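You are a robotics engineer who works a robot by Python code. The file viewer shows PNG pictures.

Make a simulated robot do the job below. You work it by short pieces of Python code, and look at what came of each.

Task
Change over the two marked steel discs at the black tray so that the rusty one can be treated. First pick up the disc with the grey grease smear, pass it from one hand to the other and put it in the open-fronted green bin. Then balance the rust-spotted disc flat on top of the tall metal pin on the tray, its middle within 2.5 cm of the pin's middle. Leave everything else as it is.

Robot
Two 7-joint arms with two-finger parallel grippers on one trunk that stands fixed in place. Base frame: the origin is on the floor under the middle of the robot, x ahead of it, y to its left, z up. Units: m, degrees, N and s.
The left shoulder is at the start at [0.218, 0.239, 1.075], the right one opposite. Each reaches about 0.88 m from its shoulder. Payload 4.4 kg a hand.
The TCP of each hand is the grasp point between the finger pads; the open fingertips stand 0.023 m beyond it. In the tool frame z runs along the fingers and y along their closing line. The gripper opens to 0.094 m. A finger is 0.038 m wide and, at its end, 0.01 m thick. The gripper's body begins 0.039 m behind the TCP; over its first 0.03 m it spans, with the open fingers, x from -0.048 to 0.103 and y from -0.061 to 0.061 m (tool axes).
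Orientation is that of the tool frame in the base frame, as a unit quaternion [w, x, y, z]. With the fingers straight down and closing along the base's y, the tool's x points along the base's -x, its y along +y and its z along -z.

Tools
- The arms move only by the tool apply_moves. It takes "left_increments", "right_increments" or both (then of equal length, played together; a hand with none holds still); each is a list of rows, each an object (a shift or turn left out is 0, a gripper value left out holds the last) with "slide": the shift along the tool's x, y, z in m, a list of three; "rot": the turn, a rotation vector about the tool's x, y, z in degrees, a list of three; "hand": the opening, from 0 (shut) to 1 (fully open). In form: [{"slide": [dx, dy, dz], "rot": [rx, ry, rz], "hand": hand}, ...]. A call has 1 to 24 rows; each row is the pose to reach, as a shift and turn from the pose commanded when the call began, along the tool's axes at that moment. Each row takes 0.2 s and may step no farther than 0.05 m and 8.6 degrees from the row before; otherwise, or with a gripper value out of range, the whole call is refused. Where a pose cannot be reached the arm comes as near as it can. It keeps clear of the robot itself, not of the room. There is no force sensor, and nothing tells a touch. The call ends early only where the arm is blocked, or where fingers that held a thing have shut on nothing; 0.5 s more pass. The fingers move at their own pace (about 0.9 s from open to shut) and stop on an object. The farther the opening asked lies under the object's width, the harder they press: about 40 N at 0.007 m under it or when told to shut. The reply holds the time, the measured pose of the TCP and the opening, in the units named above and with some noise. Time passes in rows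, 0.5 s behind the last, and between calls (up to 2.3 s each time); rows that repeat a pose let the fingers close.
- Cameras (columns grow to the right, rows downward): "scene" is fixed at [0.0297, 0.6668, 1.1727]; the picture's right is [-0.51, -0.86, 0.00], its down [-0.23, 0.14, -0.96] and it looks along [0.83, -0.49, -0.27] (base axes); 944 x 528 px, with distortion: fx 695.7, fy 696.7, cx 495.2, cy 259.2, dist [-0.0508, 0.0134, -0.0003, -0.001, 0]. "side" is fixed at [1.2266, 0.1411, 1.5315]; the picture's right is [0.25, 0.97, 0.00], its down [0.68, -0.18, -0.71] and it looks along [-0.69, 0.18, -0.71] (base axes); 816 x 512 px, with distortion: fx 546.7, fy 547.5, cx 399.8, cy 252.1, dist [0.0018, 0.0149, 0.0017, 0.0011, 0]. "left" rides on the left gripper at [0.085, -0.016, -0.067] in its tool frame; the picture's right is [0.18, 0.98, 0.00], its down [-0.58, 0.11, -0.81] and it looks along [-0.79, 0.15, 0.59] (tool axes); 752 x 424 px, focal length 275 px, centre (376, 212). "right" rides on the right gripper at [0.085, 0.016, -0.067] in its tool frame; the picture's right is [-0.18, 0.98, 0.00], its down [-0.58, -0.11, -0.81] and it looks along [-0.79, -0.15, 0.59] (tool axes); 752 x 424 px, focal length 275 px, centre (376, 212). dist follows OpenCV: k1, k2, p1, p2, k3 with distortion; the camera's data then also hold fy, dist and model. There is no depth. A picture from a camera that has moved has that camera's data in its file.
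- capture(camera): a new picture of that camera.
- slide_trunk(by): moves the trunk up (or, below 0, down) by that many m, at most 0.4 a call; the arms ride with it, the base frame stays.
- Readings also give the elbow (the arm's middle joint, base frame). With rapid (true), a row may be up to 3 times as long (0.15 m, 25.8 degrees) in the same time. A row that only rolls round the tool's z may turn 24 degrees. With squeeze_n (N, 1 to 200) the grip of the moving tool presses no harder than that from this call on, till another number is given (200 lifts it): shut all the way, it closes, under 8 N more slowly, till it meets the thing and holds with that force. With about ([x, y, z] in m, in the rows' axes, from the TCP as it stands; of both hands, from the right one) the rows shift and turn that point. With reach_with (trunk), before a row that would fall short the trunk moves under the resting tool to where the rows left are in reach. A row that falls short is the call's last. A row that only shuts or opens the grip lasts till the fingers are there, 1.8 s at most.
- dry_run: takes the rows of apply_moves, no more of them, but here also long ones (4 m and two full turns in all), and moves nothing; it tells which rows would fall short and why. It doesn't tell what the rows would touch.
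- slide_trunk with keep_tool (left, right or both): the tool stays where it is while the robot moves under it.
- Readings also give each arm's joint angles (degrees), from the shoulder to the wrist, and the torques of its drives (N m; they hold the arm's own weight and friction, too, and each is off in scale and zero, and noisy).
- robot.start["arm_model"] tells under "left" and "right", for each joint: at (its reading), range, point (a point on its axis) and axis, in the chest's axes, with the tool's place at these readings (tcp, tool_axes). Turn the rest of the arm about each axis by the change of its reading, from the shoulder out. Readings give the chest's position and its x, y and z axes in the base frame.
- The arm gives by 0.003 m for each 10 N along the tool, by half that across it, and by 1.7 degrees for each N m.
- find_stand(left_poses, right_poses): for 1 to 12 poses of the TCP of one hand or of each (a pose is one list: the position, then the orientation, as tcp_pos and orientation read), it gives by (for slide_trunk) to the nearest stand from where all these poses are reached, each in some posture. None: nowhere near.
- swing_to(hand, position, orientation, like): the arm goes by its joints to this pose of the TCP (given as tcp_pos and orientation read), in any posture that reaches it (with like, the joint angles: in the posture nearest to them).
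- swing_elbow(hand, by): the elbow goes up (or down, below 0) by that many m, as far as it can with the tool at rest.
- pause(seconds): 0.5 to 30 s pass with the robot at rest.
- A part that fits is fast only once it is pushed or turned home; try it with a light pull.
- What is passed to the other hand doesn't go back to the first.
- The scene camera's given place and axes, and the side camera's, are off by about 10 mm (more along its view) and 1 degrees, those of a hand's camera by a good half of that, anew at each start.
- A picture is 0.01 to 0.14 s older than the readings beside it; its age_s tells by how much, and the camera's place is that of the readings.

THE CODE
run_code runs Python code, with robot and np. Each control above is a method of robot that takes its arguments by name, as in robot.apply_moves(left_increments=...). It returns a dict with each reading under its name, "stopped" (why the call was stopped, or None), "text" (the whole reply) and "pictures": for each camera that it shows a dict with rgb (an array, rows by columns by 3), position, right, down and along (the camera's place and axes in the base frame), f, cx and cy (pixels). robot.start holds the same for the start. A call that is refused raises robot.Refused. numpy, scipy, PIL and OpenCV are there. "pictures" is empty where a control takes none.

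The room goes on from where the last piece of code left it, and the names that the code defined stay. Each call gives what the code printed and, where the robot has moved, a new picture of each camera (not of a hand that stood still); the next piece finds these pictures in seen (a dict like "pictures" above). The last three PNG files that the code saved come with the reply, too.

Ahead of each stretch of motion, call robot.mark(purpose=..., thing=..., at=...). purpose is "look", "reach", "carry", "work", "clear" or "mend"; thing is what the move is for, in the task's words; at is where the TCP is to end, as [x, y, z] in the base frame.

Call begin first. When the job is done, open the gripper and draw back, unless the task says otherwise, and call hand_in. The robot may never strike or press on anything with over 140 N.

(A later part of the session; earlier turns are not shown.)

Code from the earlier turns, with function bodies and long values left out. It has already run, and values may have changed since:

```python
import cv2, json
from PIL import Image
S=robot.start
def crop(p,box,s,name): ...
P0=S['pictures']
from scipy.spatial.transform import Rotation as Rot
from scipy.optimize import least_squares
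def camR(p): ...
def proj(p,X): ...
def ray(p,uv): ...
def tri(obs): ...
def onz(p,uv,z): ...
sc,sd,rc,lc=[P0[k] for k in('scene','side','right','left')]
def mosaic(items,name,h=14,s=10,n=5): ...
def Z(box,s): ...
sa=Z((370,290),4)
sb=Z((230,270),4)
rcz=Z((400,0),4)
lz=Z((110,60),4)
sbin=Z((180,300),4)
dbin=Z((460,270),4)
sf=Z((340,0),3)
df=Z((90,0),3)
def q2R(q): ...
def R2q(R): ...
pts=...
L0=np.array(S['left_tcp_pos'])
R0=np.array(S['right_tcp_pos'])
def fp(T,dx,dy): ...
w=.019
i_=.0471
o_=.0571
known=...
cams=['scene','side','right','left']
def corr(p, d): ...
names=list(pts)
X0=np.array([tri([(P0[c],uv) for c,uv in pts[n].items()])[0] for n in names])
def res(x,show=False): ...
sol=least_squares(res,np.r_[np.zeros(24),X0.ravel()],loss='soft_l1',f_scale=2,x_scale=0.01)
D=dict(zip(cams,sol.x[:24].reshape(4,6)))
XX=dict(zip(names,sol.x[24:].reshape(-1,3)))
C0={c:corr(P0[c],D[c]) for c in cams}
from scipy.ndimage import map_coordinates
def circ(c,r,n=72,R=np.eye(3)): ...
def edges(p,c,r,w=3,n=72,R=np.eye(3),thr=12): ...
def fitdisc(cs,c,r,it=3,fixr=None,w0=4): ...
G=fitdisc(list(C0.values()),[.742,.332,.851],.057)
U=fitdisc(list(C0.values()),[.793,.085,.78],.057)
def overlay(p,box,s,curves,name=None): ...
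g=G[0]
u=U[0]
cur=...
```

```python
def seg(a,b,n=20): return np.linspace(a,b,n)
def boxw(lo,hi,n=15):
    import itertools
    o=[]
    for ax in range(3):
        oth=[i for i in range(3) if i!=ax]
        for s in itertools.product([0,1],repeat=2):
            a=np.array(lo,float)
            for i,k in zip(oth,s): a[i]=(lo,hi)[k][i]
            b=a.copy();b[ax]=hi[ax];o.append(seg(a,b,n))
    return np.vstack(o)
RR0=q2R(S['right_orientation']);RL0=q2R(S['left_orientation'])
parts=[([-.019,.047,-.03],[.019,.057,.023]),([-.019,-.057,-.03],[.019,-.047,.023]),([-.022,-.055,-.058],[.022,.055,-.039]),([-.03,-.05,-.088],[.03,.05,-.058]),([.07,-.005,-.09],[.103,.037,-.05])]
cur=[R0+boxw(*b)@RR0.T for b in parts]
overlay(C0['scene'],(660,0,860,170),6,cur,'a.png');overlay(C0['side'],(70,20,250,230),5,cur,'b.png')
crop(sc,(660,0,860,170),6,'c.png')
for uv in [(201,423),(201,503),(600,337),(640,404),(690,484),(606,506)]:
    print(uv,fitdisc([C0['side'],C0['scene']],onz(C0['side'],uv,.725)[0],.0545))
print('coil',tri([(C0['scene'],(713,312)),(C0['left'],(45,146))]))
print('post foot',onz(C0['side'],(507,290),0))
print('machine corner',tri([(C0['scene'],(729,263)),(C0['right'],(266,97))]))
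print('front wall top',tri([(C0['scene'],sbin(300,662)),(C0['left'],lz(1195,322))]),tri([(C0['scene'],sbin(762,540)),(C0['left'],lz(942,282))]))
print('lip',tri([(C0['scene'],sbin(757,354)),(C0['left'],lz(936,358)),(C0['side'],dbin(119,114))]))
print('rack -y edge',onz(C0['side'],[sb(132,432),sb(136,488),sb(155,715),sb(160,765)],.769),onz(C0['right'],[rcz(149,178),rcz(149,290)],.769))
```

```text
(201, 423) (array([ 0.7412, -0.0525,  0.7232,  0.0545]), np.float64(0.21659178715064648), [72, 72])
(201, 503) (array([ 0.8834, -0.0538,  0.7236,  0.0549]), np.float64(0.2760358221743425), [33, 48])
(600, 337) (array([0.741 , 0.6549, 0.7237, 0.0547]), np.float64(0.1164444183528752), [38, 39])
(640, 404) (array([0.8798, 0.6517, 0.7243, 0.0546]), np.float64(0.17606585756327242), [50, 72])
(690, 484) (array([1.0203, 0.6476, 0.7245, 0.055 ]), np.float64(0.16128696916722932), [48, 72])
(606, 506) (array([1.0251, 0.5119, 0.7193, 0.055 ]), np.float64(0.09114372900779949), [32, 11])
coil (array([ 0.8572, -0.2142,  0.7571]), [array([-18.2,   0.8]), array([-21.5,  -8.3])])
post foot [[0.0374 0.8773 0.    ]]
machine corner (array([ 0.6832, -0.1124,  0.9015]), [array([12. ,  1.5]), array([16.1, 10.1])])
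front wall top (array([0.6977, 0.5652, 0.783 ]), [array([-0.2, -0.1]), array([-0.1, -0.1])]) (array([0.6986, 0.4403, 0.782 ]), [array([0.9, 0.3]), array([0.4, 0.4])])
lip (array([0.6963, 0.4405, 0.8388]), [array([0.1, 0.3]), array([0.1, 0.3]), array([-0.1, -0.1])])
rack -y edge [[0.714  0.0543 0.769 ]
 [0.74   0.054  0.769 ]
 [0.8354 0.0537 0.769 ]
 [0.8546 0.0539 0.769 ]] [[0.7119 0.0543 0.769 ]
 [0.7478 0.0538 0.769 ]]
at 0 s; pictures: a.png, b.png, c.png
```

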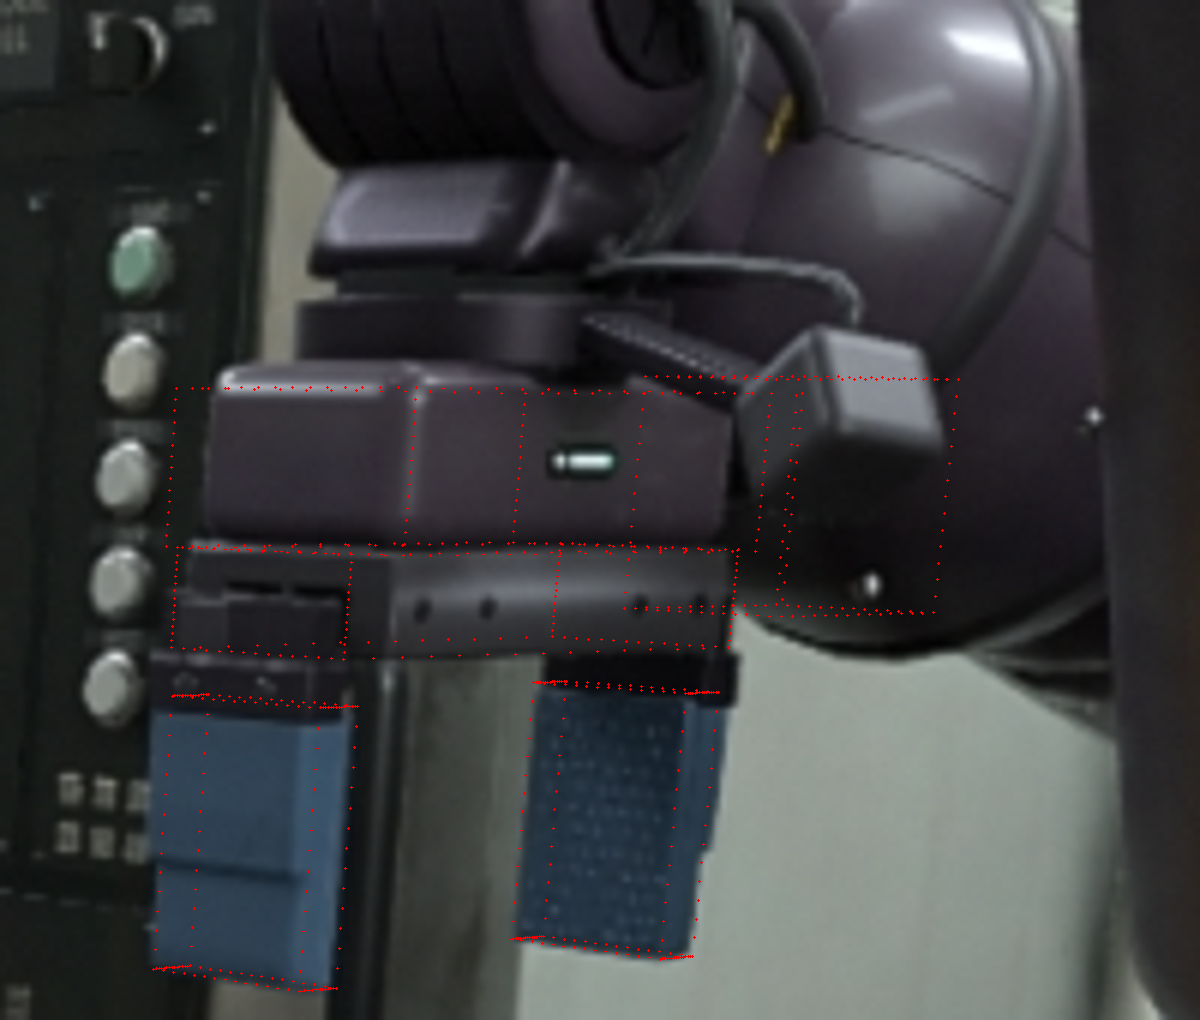

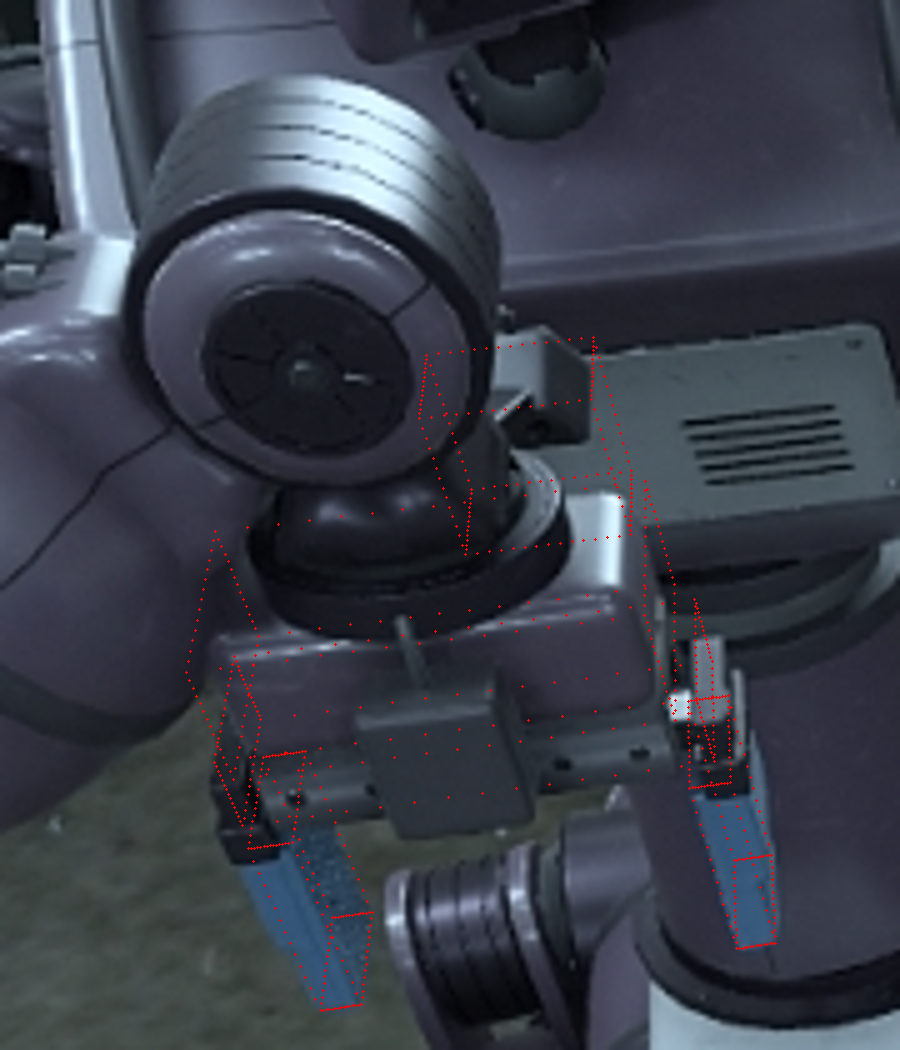

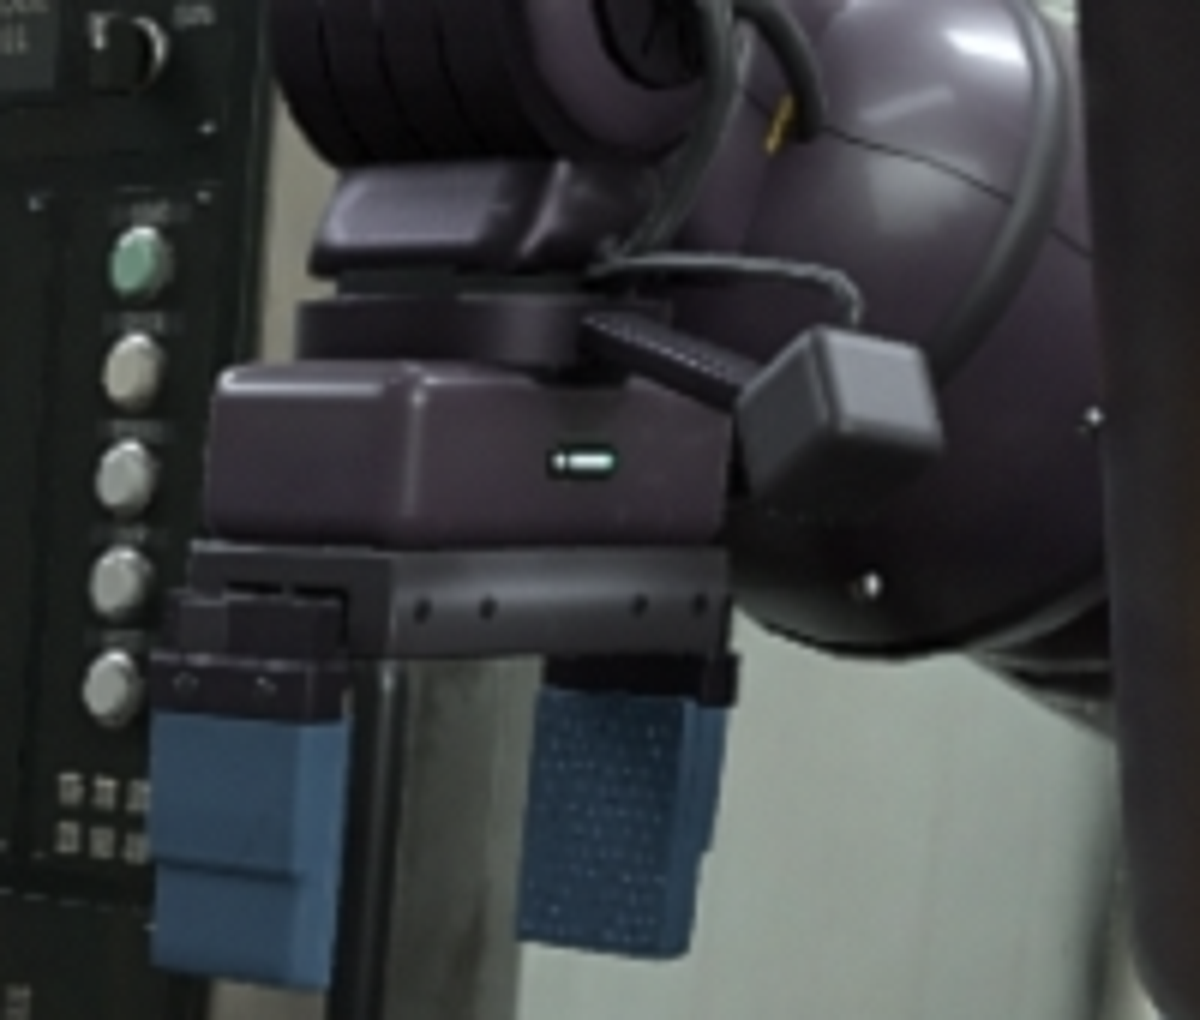

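```python
print(onz(C0['side'],[(70,398),(45,503)],0))
print('black box',tri([(C0['scene'],(589,230)),(C0['left'],(82,268))]))
print('nozzle',tri([(C0['scene'],(592,270)),(C0['left'],(106,226)),(C0['right'],(296,250))]))
print('estop',tri([(C0['scene'],(605,147)),(C0['left'],(29,320))]))
print('coil',tri([(C0['scene'],(712,325)),(C0['right'],(292,182))]),tri([(C0['scene'],(712,325)),(C0['left'],(15,148))]))
crop(rc,(100,0,400,280),4,'a.png');crop(sc,(560,180,944,480),3.5,'b.png')
AM=S['arm_model']
def fk(side,q,st=None):
    st=st or S
    m=AM[side];R=np.eye(3);t=np.zeros(3);P=[];A=[]
    for i in range(7):
        p=np.array(m['point'][i]);a=np.array(m['axis'][i]);a=a/np.linalg.norm(a)
        P.append(R@p+t);A.append(R@a)
        Ri=Rot.from_rotvec(a*np.radians(q[i]-m['at'][i])).as_matrix()
        t=R@(p-Ri@p)+t;R=R@Ri
    Cc=np.array(st['chest axes']).T;c=np.array(st['chest position'])
    return Cc@(R@np.array(m['tcp'])+t)+c, Cc@R@np.array(m['tool_axes']).T, np.array(P)@Cc.T+c, np.array(A)@Cc.T
for s_ in('left','right'): print(fk(s_,S[s_+'_joint angles']))
```

```text
[[ 0.1298 -0.6156  0.    ]
 [ 0.4493 -0.6267  0.    ]]
black box (array([ 1.7392, -0.66  ,  0.6807]), [array([-0.6,  0. ]), array([-0.6, -0.1])])
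nozzle (array([ 1.4843, -0.4902,  0.613 ]), [array([3. , 8.9]), array([-7.5,  2.7]), array([5.5, 2.5])])
estop (array([ 1.4509, -0.4774,  0.9762]), [array([-0.8,  0.1]), array([-0.9,  0. ])])
coil (array([ 0.9109, -0.2703,  0.73  ]), [array([-17.9, -12. ]), array([-12.4, -14.6])]) (array([ 1.0396, -0.4569,  0.6265]), [array([-3.4,  0.9]), array([-4.5, -1. ])])
(array([0.451 , 0.4476, 1.155 ]), array([[-1.    , -0.0005,  0.0001],
       [-0.0004,  1.    ,  0.0001],
       [-0.0001,  0.0001, -1.    ]]), array([[0.1891, 0.1707, 1.072 ],
       [0.2175, 0.2389, 1.0757],
       [0.1767, 0.3199, 1.1419],
       [0.1105, 0.5141, 1.3079],
       [0.2239, 0.5079, 1.3256],
       [0.451 , 0.4476, 1.317 ],
       [0.4509, 0.4476, 1.262 ]]), array([[-0.1626, -0.9553, -0.2468],
       [ 0.6109, -0.294 ,  0.7351],
       [ 0.3637, -0.7205, -0.5904],
       [ 0.1508,  0.671 , -0.7259],
       [-0.9658,  0.2566,  0.0366],
       [-0.2567, -0.9665, -0.0002],
       [-0.0001, -0.0001,  0.9999]]))
(array([0.6182, 0.0003, 1.0859]), array([[-1.    ,  0.0004, -0.0012],
       [ 0.0005,  1.    , -0.0002],
       [ 0.0012, -0.0002, -1.    ]]), array([[ 0.1891, -0.1709,  1.072 ],
       [ 0.222 , -0.2355,  1.0868],
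       [ 0.33  , -0.2664,  1.0859],
       [ 0.5899, -0.311 ,  1.0974],
       [ 0.6204, -0.2123,  1.1479],
       [ 0.6184,  0.0004,  1.2479],
       [ 0.6184,  0.0004,  1.1929]]), array([[ 0.1623, -0.9554,  0.2468],
       [-0.0837, -0.2627, -0.9612],
       [ 0.9614, -0.2748, -0.0086],
       [-0.1131, -0.4238,  0.8986],
       [-0.0085,  0.9049,  0.4256],
       [-0.9999, -0.01  ,  0.0012],
       [-0.0012, -0.0002, -0.9999]]))
at 0 s; pictures: a.png, b.png
```

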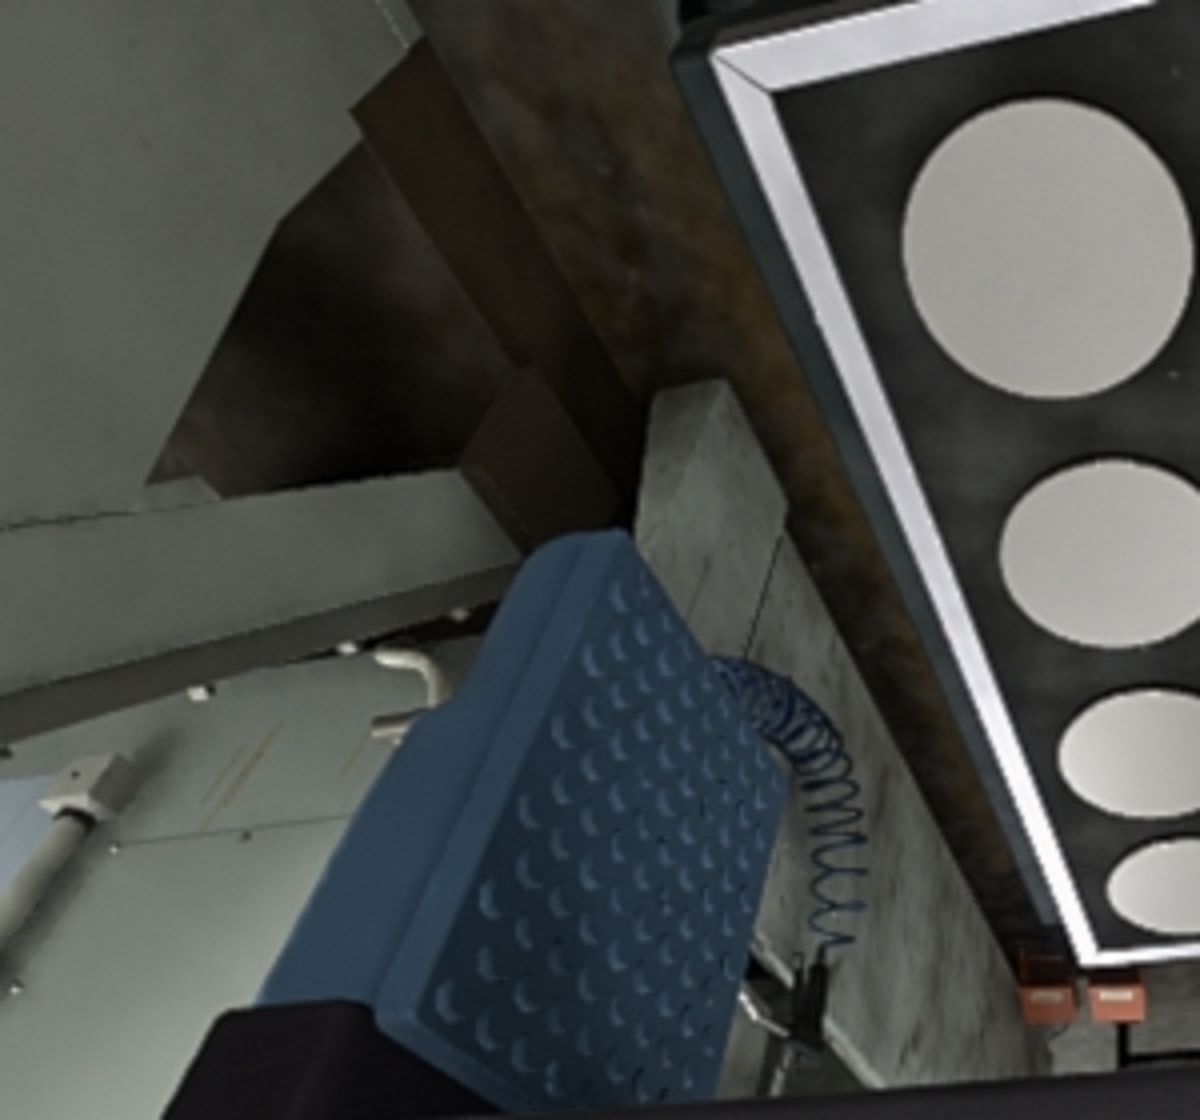

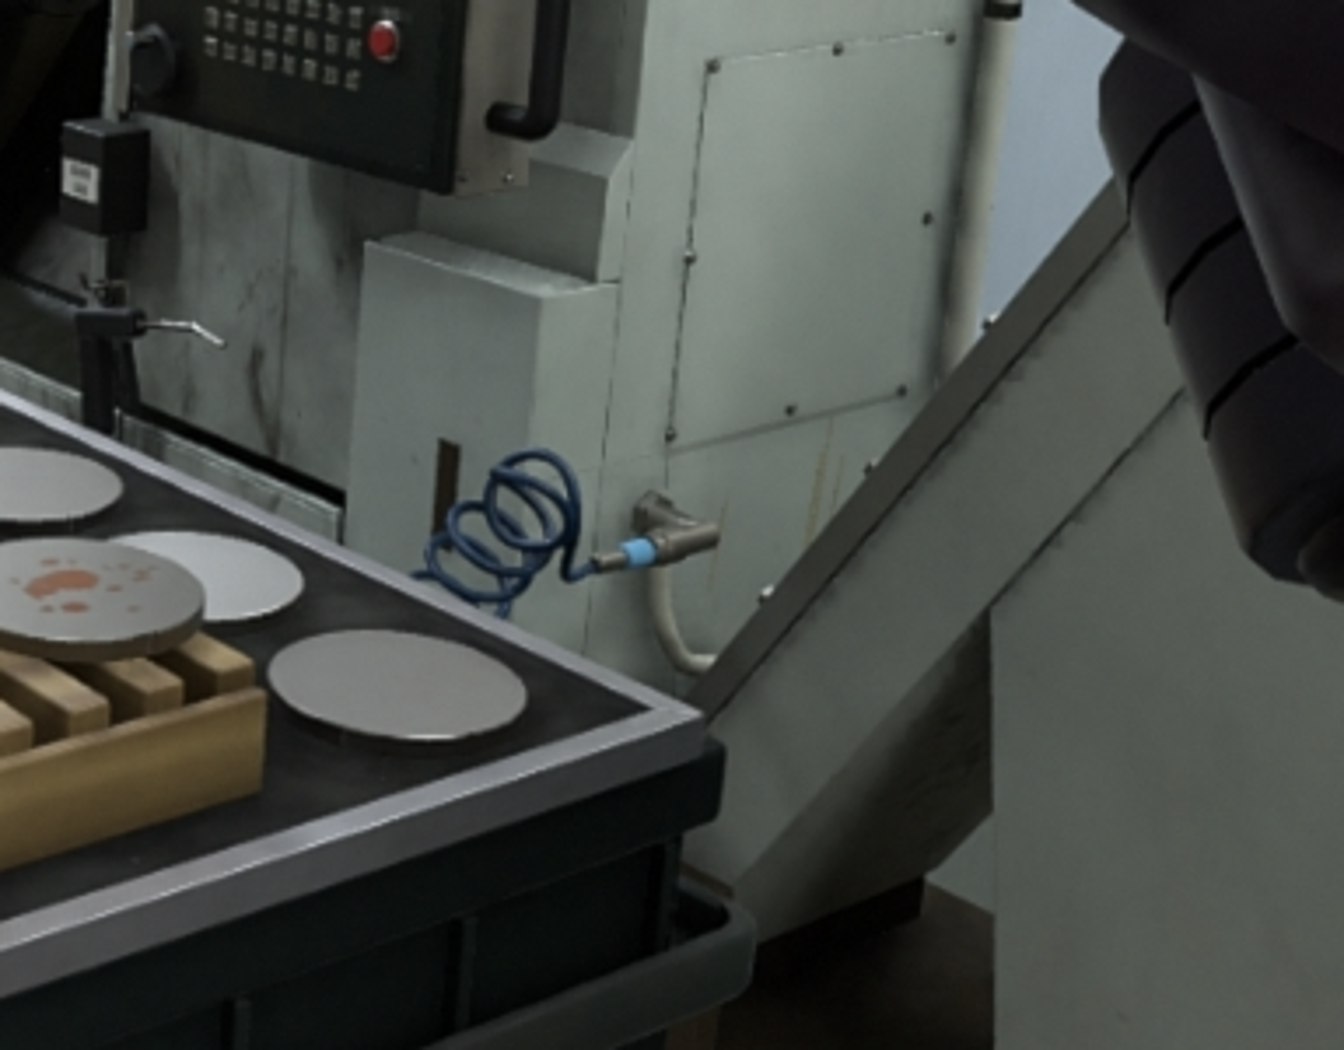

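```python
from scipy.spatial.transform import Slerp
def Rt(yaw,pitch=0,up=1,roll=0):
    a,p=np.radians([yaw,pitch]);z=np.array([np.cos(a)*np.cos(p),np.sin(a)*np.cos(p),-np.sin(p)])
    y=up*np.array([np.cos(a)*np.sin(p),np.sin(a)*np.sin(p),np.cos(p)]);R=np.c_[np.cross(y,z),y,z]
    return R@Rot.from_rotvec([0,0,np.radians(roll)]).as_matrix()
cmd={'left':(L0.copy(),RL0.copy()),'right':(R0.copy(),RR0.copy())}
def rows(side,poses,hands=None):
    p0,R_0=cmd[side];o=[]
    for i,(p,R) in enumerate(poses):
        r={'slide':[float(v) for v in R_0.T@(np.array(p)-p0)],'rot':[float(v) for v in np.degrees(Rot.from_matrix(R_0.T@R).as_rotvec())]}
        if hands is not None and hands[i] is not None: r['hand']=float(hands[i])
        o.append(r)
    return o
def ik(side,p,R,q0,st=None,wc=0.0):
    rg=np.array(AM[side]['range']);mid=rg.mean(1)
    def f(q):
        t,Rq,_,_=fk(side,q,st)
        return np.r_[(t-p)*1000,np.degrees(Rot.from_matrix(Rq.T@R).as_rotvec())*3,(q-q0)*.02,(q-mid)*wc]
    s=least_squares(f,np.clip(q0,rg[:,0]+.01,rg[:,1]-.01),bounds=(rg[:,0],rg[:,1]));return s.x,np.linalg.norm(s.fun[:6])
def track(side,wps,q=None,st=None,n=8):
    q=np.array((st or S)[side+'_joint angles']) if q is None else q
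    p0,R_0,_,_=fk(side,q,st)
    for p,R in wps:
        sl=Slerp([0,1],Rot.from_matrix([R_0,R]));worst=0
        for t in np.linspace(0,1,n+1)[1:]:
            q,e=ik(side,p0+(np.array(p)-p0)*t,sl(t).as_matrix(),q,st,.005);worst=max(worst,e)
        P=fk(side,q,st)[2];print(side,np.round(q),'err %.1f'%worst,'elbow',P[3].round(3),'wrist',P[5].round(3))
        p0,R_0=np.array(p),R
    return q
Gc=np.array([.7416,.3393,.8487]);Uc=np.array([.7915,.0863,.7738])
def grip(c,R,d): return (np.array(c)-d*R[:,2],R)
H=np.array([.68,.25,.98])
Rg=Rt(60);Lh=Rt(-75,0,-1);Lb=Rt(0,58,-1)
wr=[grip(Gc,Rg,.14),grip(Gc,Rg,.046),grip(H,Rt(70),.046),grip(H,Rt(70),.14),grip(Uc,Rt(90,8),.11),grip(Uc,Rt(90,8),.058),grip(Uc+[0,0,.1],Rt(85,4),.058),grip(Gc,Rg,.058)]
wl=[grip(H,Lh,.14),grip(H,Lh,.046),grip([.78,.504,.94],Rt(0,45,-1),.046),grip([.82,.504,.77],Lb,.046)]
track('right',wr);track('left',wl)
print(robot.dry_run(right_increments=rows('right',wr))['text'])
print(robot.dry_run(left_increments=rows('left',wl))['text'])
```

```text
right [  67.   11.  -43.   93. -164.   19.  -77.] err 0.0 elbow [ 0.431 -0.219  0.767] wrist [0.591 0.078 0.849]
right [  77.    0.  -41.   71. -157.   12.  -86.] err 0.0 elbow [ 0.457 -0.134  0.806] wrist [0.638 0.159 0.849]
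right [  80.   19.  -42.  103. -142.   29.  -81.] err 0.0 elbow [ 0.505 -0.243  0.834] wrist [0.609 0.055 0.98 ]
right [  73.   31.  -40.  118. -140.   30.  -77.] err 0.0 elbow [ 0.483 -0.33   0.826] wrist [ 0.577 -0.034  0.98 ]
right [  71.   28.  -23.   67.  -65.   64. -172.] err 0.0 elbow [ 0.475 -0.326  0.816] wrist [ 0.792 -0.183  0.812]
right [  73.   23.  -24.   64.  -69.   61. -172.] err 0.0 elbow [ 0.481 -0.287  0.812] wrist [ 0.792 -0.132  0.804]
right [  75.   31.  -28.   79.  -65.   49. -159.] err 0.0 elbow [ 0.492 -0.33   0.836] wrist [ 0.772 -0.132  0.889]
right [  71.   -4.  -32.   74. -142.   17. -112.] err 0.0 elbow [ 0.422 -0.12   0.784] wrist [0.632 0.149 0.849]
left [ 170.  128. -147.  112.  164.  -48.   -0.] err 62.0 elbow [0.215 0.607 1.094] wrist [0.55  0.534 1.038]
left [ 168.  116. -147.  121.  164.  -30.    5.] err 85.0 elbow [0.267 0.601 1.15 ] wrist [0.564 0.444 1.065]
left [ 133.  108. -112.  104.   75.  -33.  127.] err 65.6 elbow [0.309 0.589 1.177] wrist [0.633 0.504 1.087]
left [ 89.  89. -78.  85.  80. -36. 118.] err 0.0 elbow [0.399 0.568 1.087] wrist [0.71  0.504 0.946]
every row is in reach
left hand would fall short: row 1, 2, 3 (row 1: joint 1, 3, 5 at its end (1 is at the shoulder); short by 0.053 m and 18.0 degrees; another posture of the arm reaches the last pose; with reach_with the robot looks for a place from which the rows are in reach)
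at 0 s; pictures: scene, side
```

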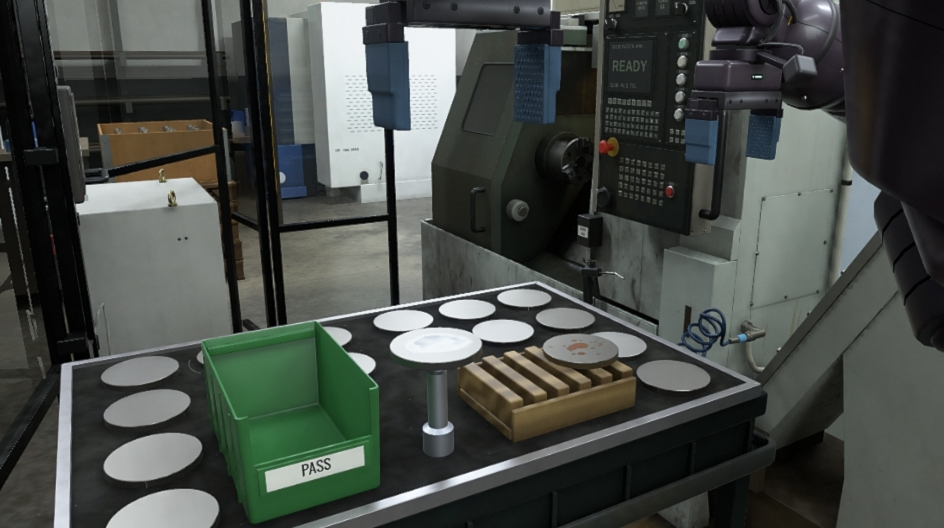

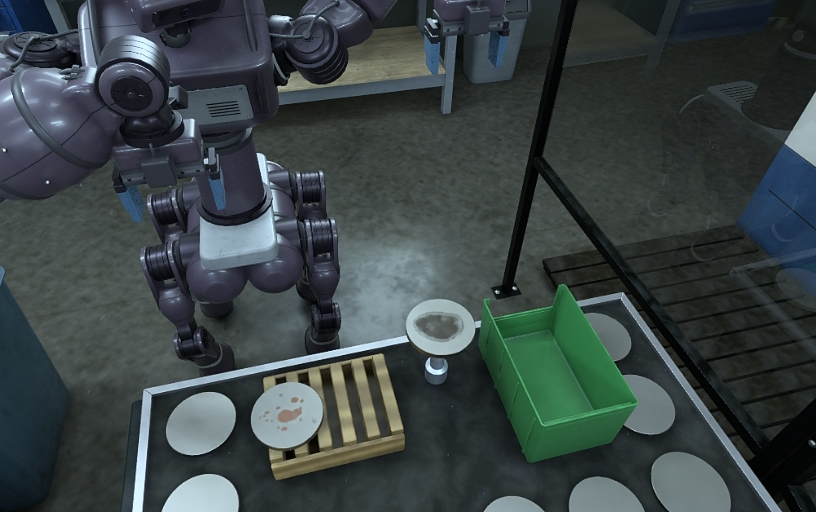

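```python
import time
for up in(-1,1):
  for yaw in(-75,-55,-35,-15):
    for Hh in([.68,.28,.98],[.74,.34,.97]):
        Lh=Rt(yaw,0,up);Lb=Rt(0,58,up)
        wl=[grip(Hh,Lh,.14),grip(Hh,Lh,.046),grip([.78,.504,.94],Rt(0,45,up),.046),grip([.82,.504,.77],Lb,.046)]
        print(up,yaw,Hh,robot.dry_run(left_increments=rows('left',wl))['text'][:170])
def sols(side,p,R,n=25,st=None):
    rg=np.array(AM[side]['range']);rs=np.random.RandomState(0);o=[]
    for i in range(n):
        q,e=ik(side,np.array(p),R,rs.uniform(rg[:,0],rg[:,1]),st)
        if e<1: o.append((fk(side,q,st)[2][3],q))
    o.sort(key=lambda a:(np.sign(a[1][5]),a[0][2]))
    for el,q in o: print(np.round(q),el.round(2),'margin %d'%np.minimum(q-rg[:,0],rg[:,1]-q).min())
print('handover');sols('left',*grip([.72,.30,.98],Rt(-55,0,-1),.046))
print('bin');sols('left',*grip([.82,.504,.77],Rt(0,58,-1),.046))
```

```text
-1 -75 [0.68, 0.28, 0.98] left hand would fall short: row 1, 2, 3 (row 1: joint 1, 3, 5 at its end (1 is at the shoulder); short by 0.052 m and 18.0 degrees; another posture of the arm reaches the
-1 -75 [0.74, 0.34, 0.97] left hand would fall short: row 1, 2, 3 (row 1: joint 1, 3, 5 at its end (1 is at the shoulder); short by 0.086 m and 25.0 degrees; another posture of the arm reaches the
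-1 -55 [0.68, 0.28, 0.98] left hand would fall short: row 1, 2, 3 (row 1: joint 1, 3, 5 at its end (1 is at the shoulder); short by 0.014 m and 6.0 degrees; another posture of the arm reaches the 
-1 -55 [0.74, 0.34, 0.97] left hand would fall short: row 1, 2, 3 (row 1: joint 1, 3, 5 at its end (1 is at the shoulder); short by 0.042 m and 14.0 degrees; another posture of the arm reaches the
-1 -35 [0.68, 0.28, 0.98] left hand would fall short: row 1, 2, 3 (row 1: joint 2, 5 at its end (1 is at the shoulder); short by 0.009 m and 4.0 degrees; another posture of the arm reaches the las
-1 -35 [0.74, 0.34, 0.97] left hand would fall short: row 1, 2, 3 (row 1: joint 1, 3, 5 at its end (1 is at the shoulder); short by 0.015 m and 6.0 degrees; another posture of the arm reaches the 
-1 -15 [0.68, 0.28, 0.98] left hand would fall short: row 1, 2, 3 (row 1: joint 2, 4 at its end (1 is at the shoulder); short by 0.104 m and 49.0 degrees; another posture of the arm reaches the la
-1 -15 [0.74, 0.34, 0.97] left hand would fall short: row 3, 4 (row 3: joint 5 at its end (1 is at the shoulder); short by 0.102 m and 34.0 degrees; another posture of the arm reaches the last pos
1 -75 [0.68, 0.28, 0.98] left hand would fall short: row 1, 2, 3 (row 1: joint 1, 5 at its end (1 is at the shoulder); short by 0.047 m and 29.0 degrees; another posture of the arm reaches the la
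1 -75 [0.74, 0.34, 0.97] left hand would fall short: row 1, 2, 3 (row 1: joint 1, 5 at its end (1 is at the shoulder); short by 0.075 m and 40.0 degrees; another posture of the arm reaches the la
1 -55 [0.68, 0.28, 0.98] every row is in reach
1 -55 [0.74, 0.34, 0.97] left hand would fall short: row 1, 2, 3 (row 1: joint 1, 3, 5 at its end (1 is at the shoulder); short by 0.038 m and 20.0 degrees; another posture of the arm reaches the
1 -35 [0.68, 0.28, 0.98] left hand would fall short: row 1, 2, 3 (row 1: joint 2, 4 at its end (1 is at the shoulder); short by 0.152 m and 95.0 degrees; another posture of the arm reaches the la
1 -35 [0.74, 0.34, 0.97] every row is in reach
1 -15 [0.68, 0.28, 0.98] left hand would fall short: row 1, 2, 3 (row 1: joint 2, 4 at its end (1 is at the shoulder); short by 0.168 m and 91.0 degrees; another posture of the arm reaches the la
1 -15 [0.74, 0.34, 0.97] left hand would fall short: row 1, 2 (row 1: joint 2, 4 at its end (1 is at the shoulder); short by 0.157 m and 81.0 degrees; another posture of the arm reaches the last 
handover
[  68.    8.   57.  111.   74. -107.   44.] [0.44 0.25 0.77] margin 8
[  75.    4.   65.  111.   68. -115.   41.] [0.47 0.21 0.79] margin 0
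[ 37.  51.  19. 110. 113. -50.  40.] [0.29 0.52 0.83] margin 34
[ 37.  51.  19. 110. 113. -50.  40.] [0.29 0.52 0.83] margin 34
[ 35.  58.  15. 110. 121. -43.  36.] [0.28 0.54 0.86] margin 34
[ 32.  68.   9. 109. 138. -34.  24.] [0.28 0.58 0.91] margin 26
[  32.   91.  -10.  109. -164.  -28.  -24.] [0.29 0.61 1.05] margin 0
[  47.  101.  -32.  110. -141.  -33.  -43.] [0.31 0.6  1.11] margin 22
[ -55.  117.   61.  104. -126.  -42.  -55.] [0.33 0.58 1.17] margin 10
[  52.   24.   39.  111.  -91.   82. -133.] [0.36 0.36 0.75] margin 32
[  43.   38.   28.  110.  -79.   64. -134.] [0.32 0.45 0.78] margin 33
[  41.   43.   24.  110.  -75.   59. -136.] [0.31 0.48 0.79] margin 34
[  36.   54.   17.  110.  -63.   46. -142.] [0.29 0.53 0.84] margin 30
[  30.   77.    3.  109.  -22.   29. -172.] [0.28 0.6  0.97] margin 0
[  30.   77.    3.  109.  -22.   29. -172.] [0.28 0.6  0.97] margin 0
[  30.   77.    3.  109.  -22.   29. -172.] [0.28 0.6  0.97] margin 0
[ 35.  95. -16. 110.  26.  29. 147.] [0.3  0.61 1.07] margin 24
[ 43.  99. -28. 110.  36.  32. 139.] [0.3 0.6 1.1] margin 33
[ 88. 105. -79. 112.  49.  38. 128.] [0.32 0.59 1.15] margin 32
bin
[ 55.  42.  20.  84.  34. -85.  84.] [0.39 0.45 0.82] margin 30
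[ 78.  14.  61.  85.  -8. -94.  46.] [0.49 0.27 0.82] margin 21
[ 78.  14.  61.  85.  -8. -94.  46.] [0.49 0.26 0.82] margin 21
[ 82.  12.  67.  85. -14. -93.  40.] [0.51 0.24 0.84] margin 22
[ 52.  55.   5.  84.  47. -75.  95.] [0.37 0.51 0.86] margin 39
[ 56.  75. -21.  84.  64. -58. 108.] [0.37 0.57 0.97] margin 57
[112.  11. 108.  85. -45. -76.  11.] [0.58 0.18 0.99] margin 33
[ 60.  80. -32.  84.  69. -52. 111.] [0.37 0.57 1.  ] margin 59
[120.  14. 120.  85. -53. -68.   4.] [0.59 0.19 1.04] margin 27
[ 91.  89. -80.  85.  81. -35. 118.] [0.4  0.57 1.09] margin 54
[-66. 133.  67.  75.  97. -25. 112.] [0.42 0.53 1.13] margin 0
[  63.   28.   37.   84. -164.   92. -112.] [0.43 0.37 0.79] margin 0
[  53.   50.   11.   84. -138.   79.  -89.] [0.38 0.49 0.84] margin 25
[  84.   11.   70.   85.  164.   92. -142.] [0.51 0.24 0.84] margin 0
[  87.   10.   74.   85.  161.   91. -145.] [0.52 0.23 0.86] margin 3
[  94.    9.   84.   85.  153.   88. -153.] [0.54 0.21 0.89] margin 11
[  60.   80.  -32.   84. -111.   52.  -69.] [0.37 0.57 1.  ] margin 52
[  61.   80.  -34.   84. -110.   51.  -68.] [0.37 0.57 1.  ] margin 53
[  80.   88.  -64.   85. -102.   40.  -64.] [0.39 0.57 1.07] margin 59
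[ 90.  89. -78.  85. -99.  35. -62.] [0.4  0.57 1.09] margin 57
[134.  27. 142.  84. 113.  50. 172.] [0.59 0.24 1.14] margin 0
[134.  27. 142.  84. 112.  50. 172.] [0.59 0.24 1.15] margin 0
[136.  31. 147.  84. 109.  46. 170.] [0.59 0.26 1.16] margin 0
[ -40.  146.   20.   76.  -16.   10. -111.] [0.47 0.46 1.19] margin 0
at 0 s; pictures: scene, side
```

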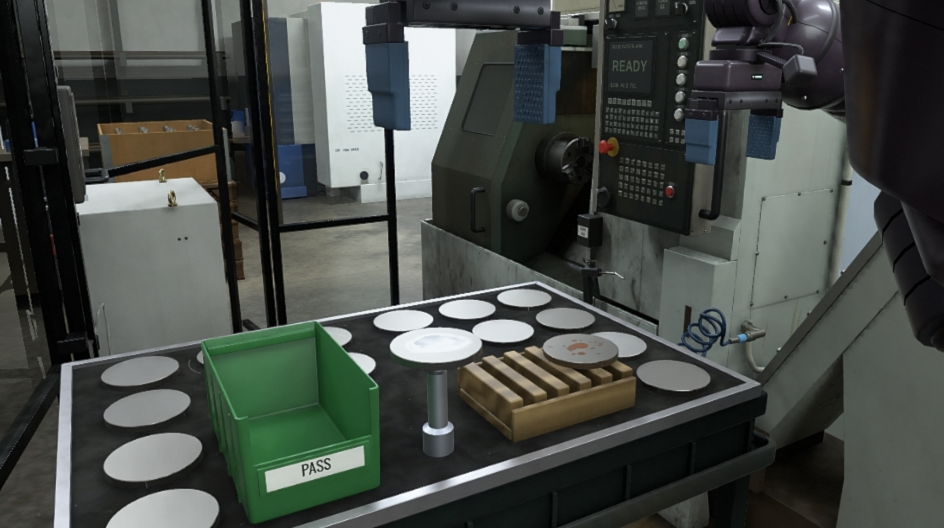

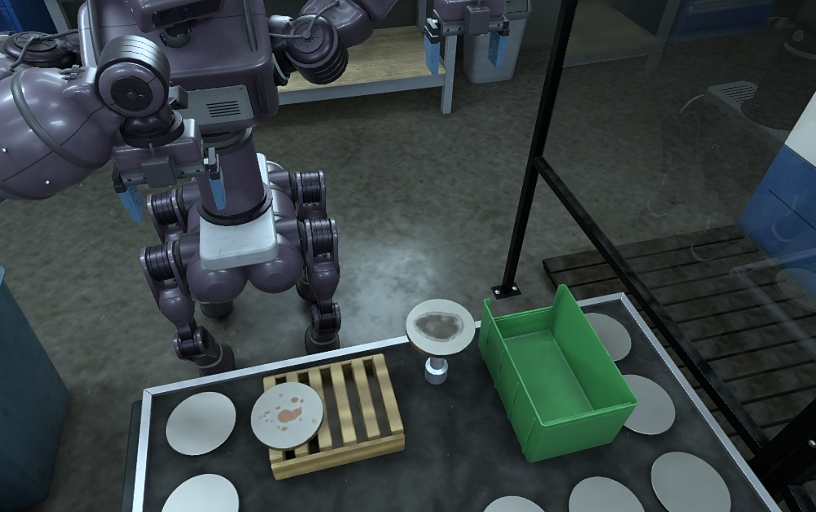

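```python
def ang(Ra,Rb): return np.degrees(Rot.from_matrix(Ra.T@Rb).magnitude())
def mix(a,b,t):
    return (a[0]+(np.array(b[0])-a[0])*t, a[1]@Rot.from_rotvec(Rot.from_matrix(a[1].T@b[1]).as_rotvec()*t).as_matrix())
def dense(wps,blend=.4):
    wps=[(np.array(p,float),R) for p,R in wps];o=[wps[0]];cur=wps[0]
    for i in range(1,len(wps)):
        if i<len(wps)-1:
            a=mix(wps[i],wps[i-1],blend);b=mix(wps[i],wps[i+1],blend)
            o+=[mix(cur,a,t) for t in np.linspace(0,1,21)[1:]]
            o+=[mix(mix(a,wps[i],t),mix(wps[i],b,t),t) for t in np.linspace(0,1,31)[1:]];cur=b
        else: o+=[mix(cur,wps[i],t) for t in np.linspace(0,1,21)[1:]]
    return o
def plan(side,wps,v=.04,w=7.5,blend=.4,n=None,ramp=2,start=None):
    d=dense([start or cmd[side]]+list(wps),blend)
    c=np.r_[0,np.cumsum([max(np.linalg.norm(b[0]-a[0])/v,ang(a[1],b[1])/w,1e-9) for a,b in zip(d,d[1:])])]
    def prof(n): k=np.arange(n); return np.minimum(1,np.minimum(k+1,n-k)/(ramp+1))
    if n is None:
        n=1
        while prof(n).sum()<c[-1]: n+=1
    s=np.cumsum(prof(n));s=s/s[-1]*c[-1];o=[]
    for x in s:
        j=min(np.searchsorted(c,x),len(c)-1);o.append(mix(d[j-1],d[j],(x-c[j-1])/(c[j]-c[j-1])))
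    return o
last=S
def report(r,sides=('left','right')):
    print('t',r['time'],'stopped',r['stopped'],'chest',r['chest position'])
    for s in sides:
        Rm=q2R(r[s+'_orientation'])
        print(s,r[s+'_tcp_pos'],'err',np.round(np.array(r[s+'_tcp_pos'])-cmd[s][0],4),'rot err(tool)',np.degrees(Rot.from_matrix(cmd[s][1].T@Rm).as_rotvec()).round(2),'grip',r[s+'_grip_width'],'\n   q',r[s+'_joint angles'],'elbow',r[s+'_elbow'],'\n   tau',r[s+'_joint torques'])
def go(left=None,right=None,lh=None,rh=None,**kw):
    global last
    a={}
    for s,P,h in(('left',left,lh),('right',right,rh)):
        if P is not None:
            if h is not None and np.isscalar(h): h=[h]*len(P)
            a[s+'_increments']=rows(s,P,h)
    r=robot.apply_moves(**a,**kw);last=r
    for s,P in(('left',left),('right',right)):
        if P is not None: cmd[s]=(np.array(P[-1][0]),P[-1][1])
    if r['stopped']: print(r['text'])
    report(r,[s for s,P in(('left',left),('right',right)) if P is not None]);return r
Rg=Rt(62)
pre=grip(Gc,Rg,.105)
P=plan('right',[grip(Gc+[0,0,.004],Rg,.16),pre]);print(len(P))
t=robot.dry_run(right_increments=rows('right',P))['text'];print(t)
if 'every row' in t:
    robot.mark(purpose='reach',thing='disc with the grey grease smear',at=[float(v) for v in grip(Gc,Rg,.046)[0]])
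    r=go(right=P,rh=list(np.linspace(1,.55,len(P))))
```

```text
16
every row is in reach
t 3.7 stopped None chest [0.1726, -0.0001, 1.0828]
right [0.6907, 0.2468, 0.847] err [-0.0016  0.0002 -0.0017] rot err(tool) [ 0.14 -0.25  0.22] grip 0.0522 
   q [69.6, 6.3, -40.1, 85.0, -149.0, 17.3, -94.0] elbow [0.4364, -0.1846, 0.7758] 
   tau [24.1, -3.9, 7.51, 8.35, -0.22, -0.73, -0.14]
at 4 s; pictures: scene, right, side
```

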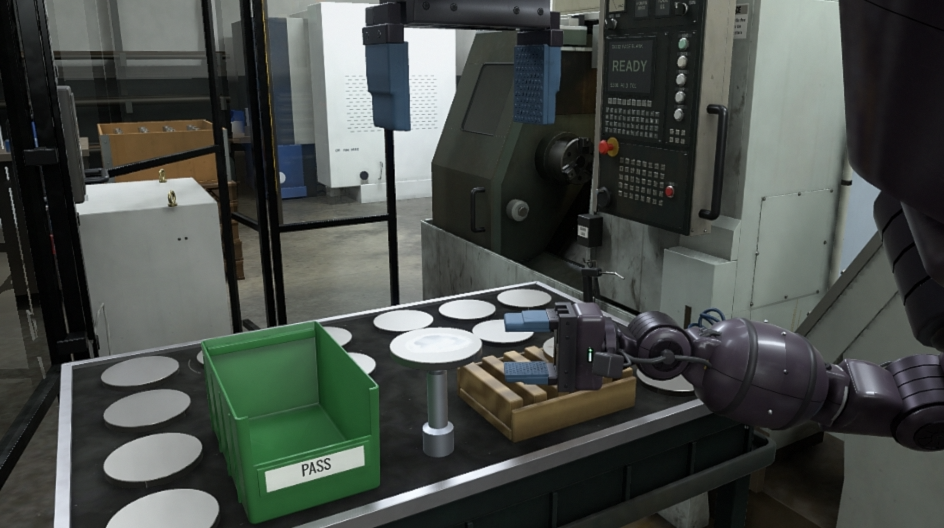

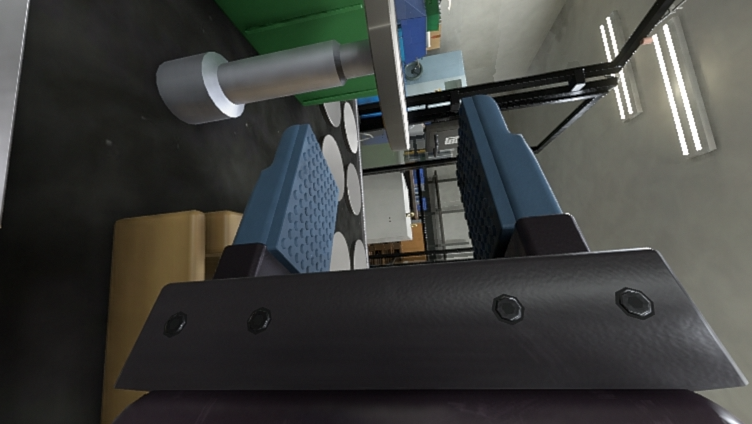

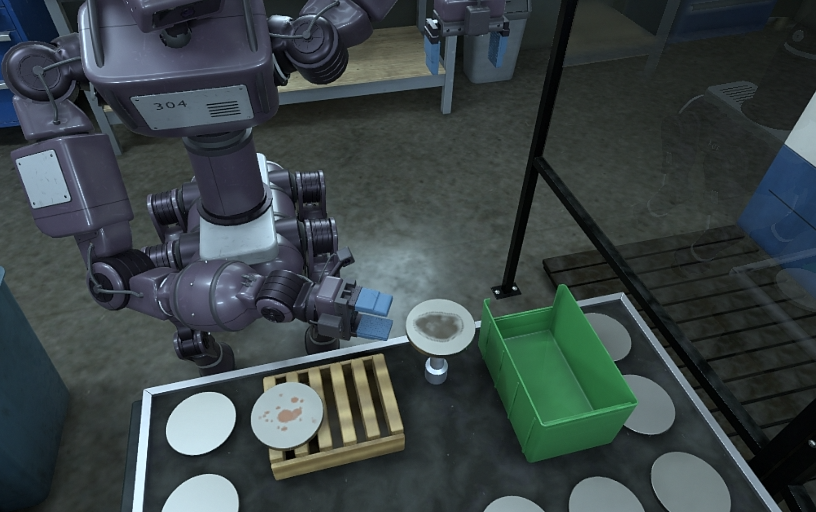

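```python
P1={k:v for k,v in seen.items()};S1=last
def fingers(st,side):
    p=np.array(st[side+'_tcp_pos']);R=q2R(st[side+'_orientation']);h=st[side+'_grip_width']/2
    return [p+boxw(*b)@R.T for b in[([-.019,h,-.028],[.019,h+.01,.023]),([-.019,-h-.01,-.028],[.019,-h,.023])]]
def CC(pics): return {c:corr(pics[c],D[c]) for c in pics}
C1=CC(P1)
cur=[circ(g[:3],g[3]),circ(g[:3]-[0,0,.01],g[3]),circ([g[0],g[1],.715],.02),circ([g[0],g[1],.745],.02),circ([g[0],g[1],.82],.012)]+fingers(S1,'right')
overlay(C1['scene'],(370,290,650,470),5,cur,'a.png');overlay(C1['side'],(300,260,500,400),6,cur,'b.png');overlay(C1['right'],(140,0,580,280),3,cur,'c.png');
print(P1['right']['position'],P1['right']['along'])
```

```text
[0.5851 0.2275 0.8636] [ 0.9774  0.1479 -0.1515]
at 4 s; pictures: a.png, b.png, c.png
```

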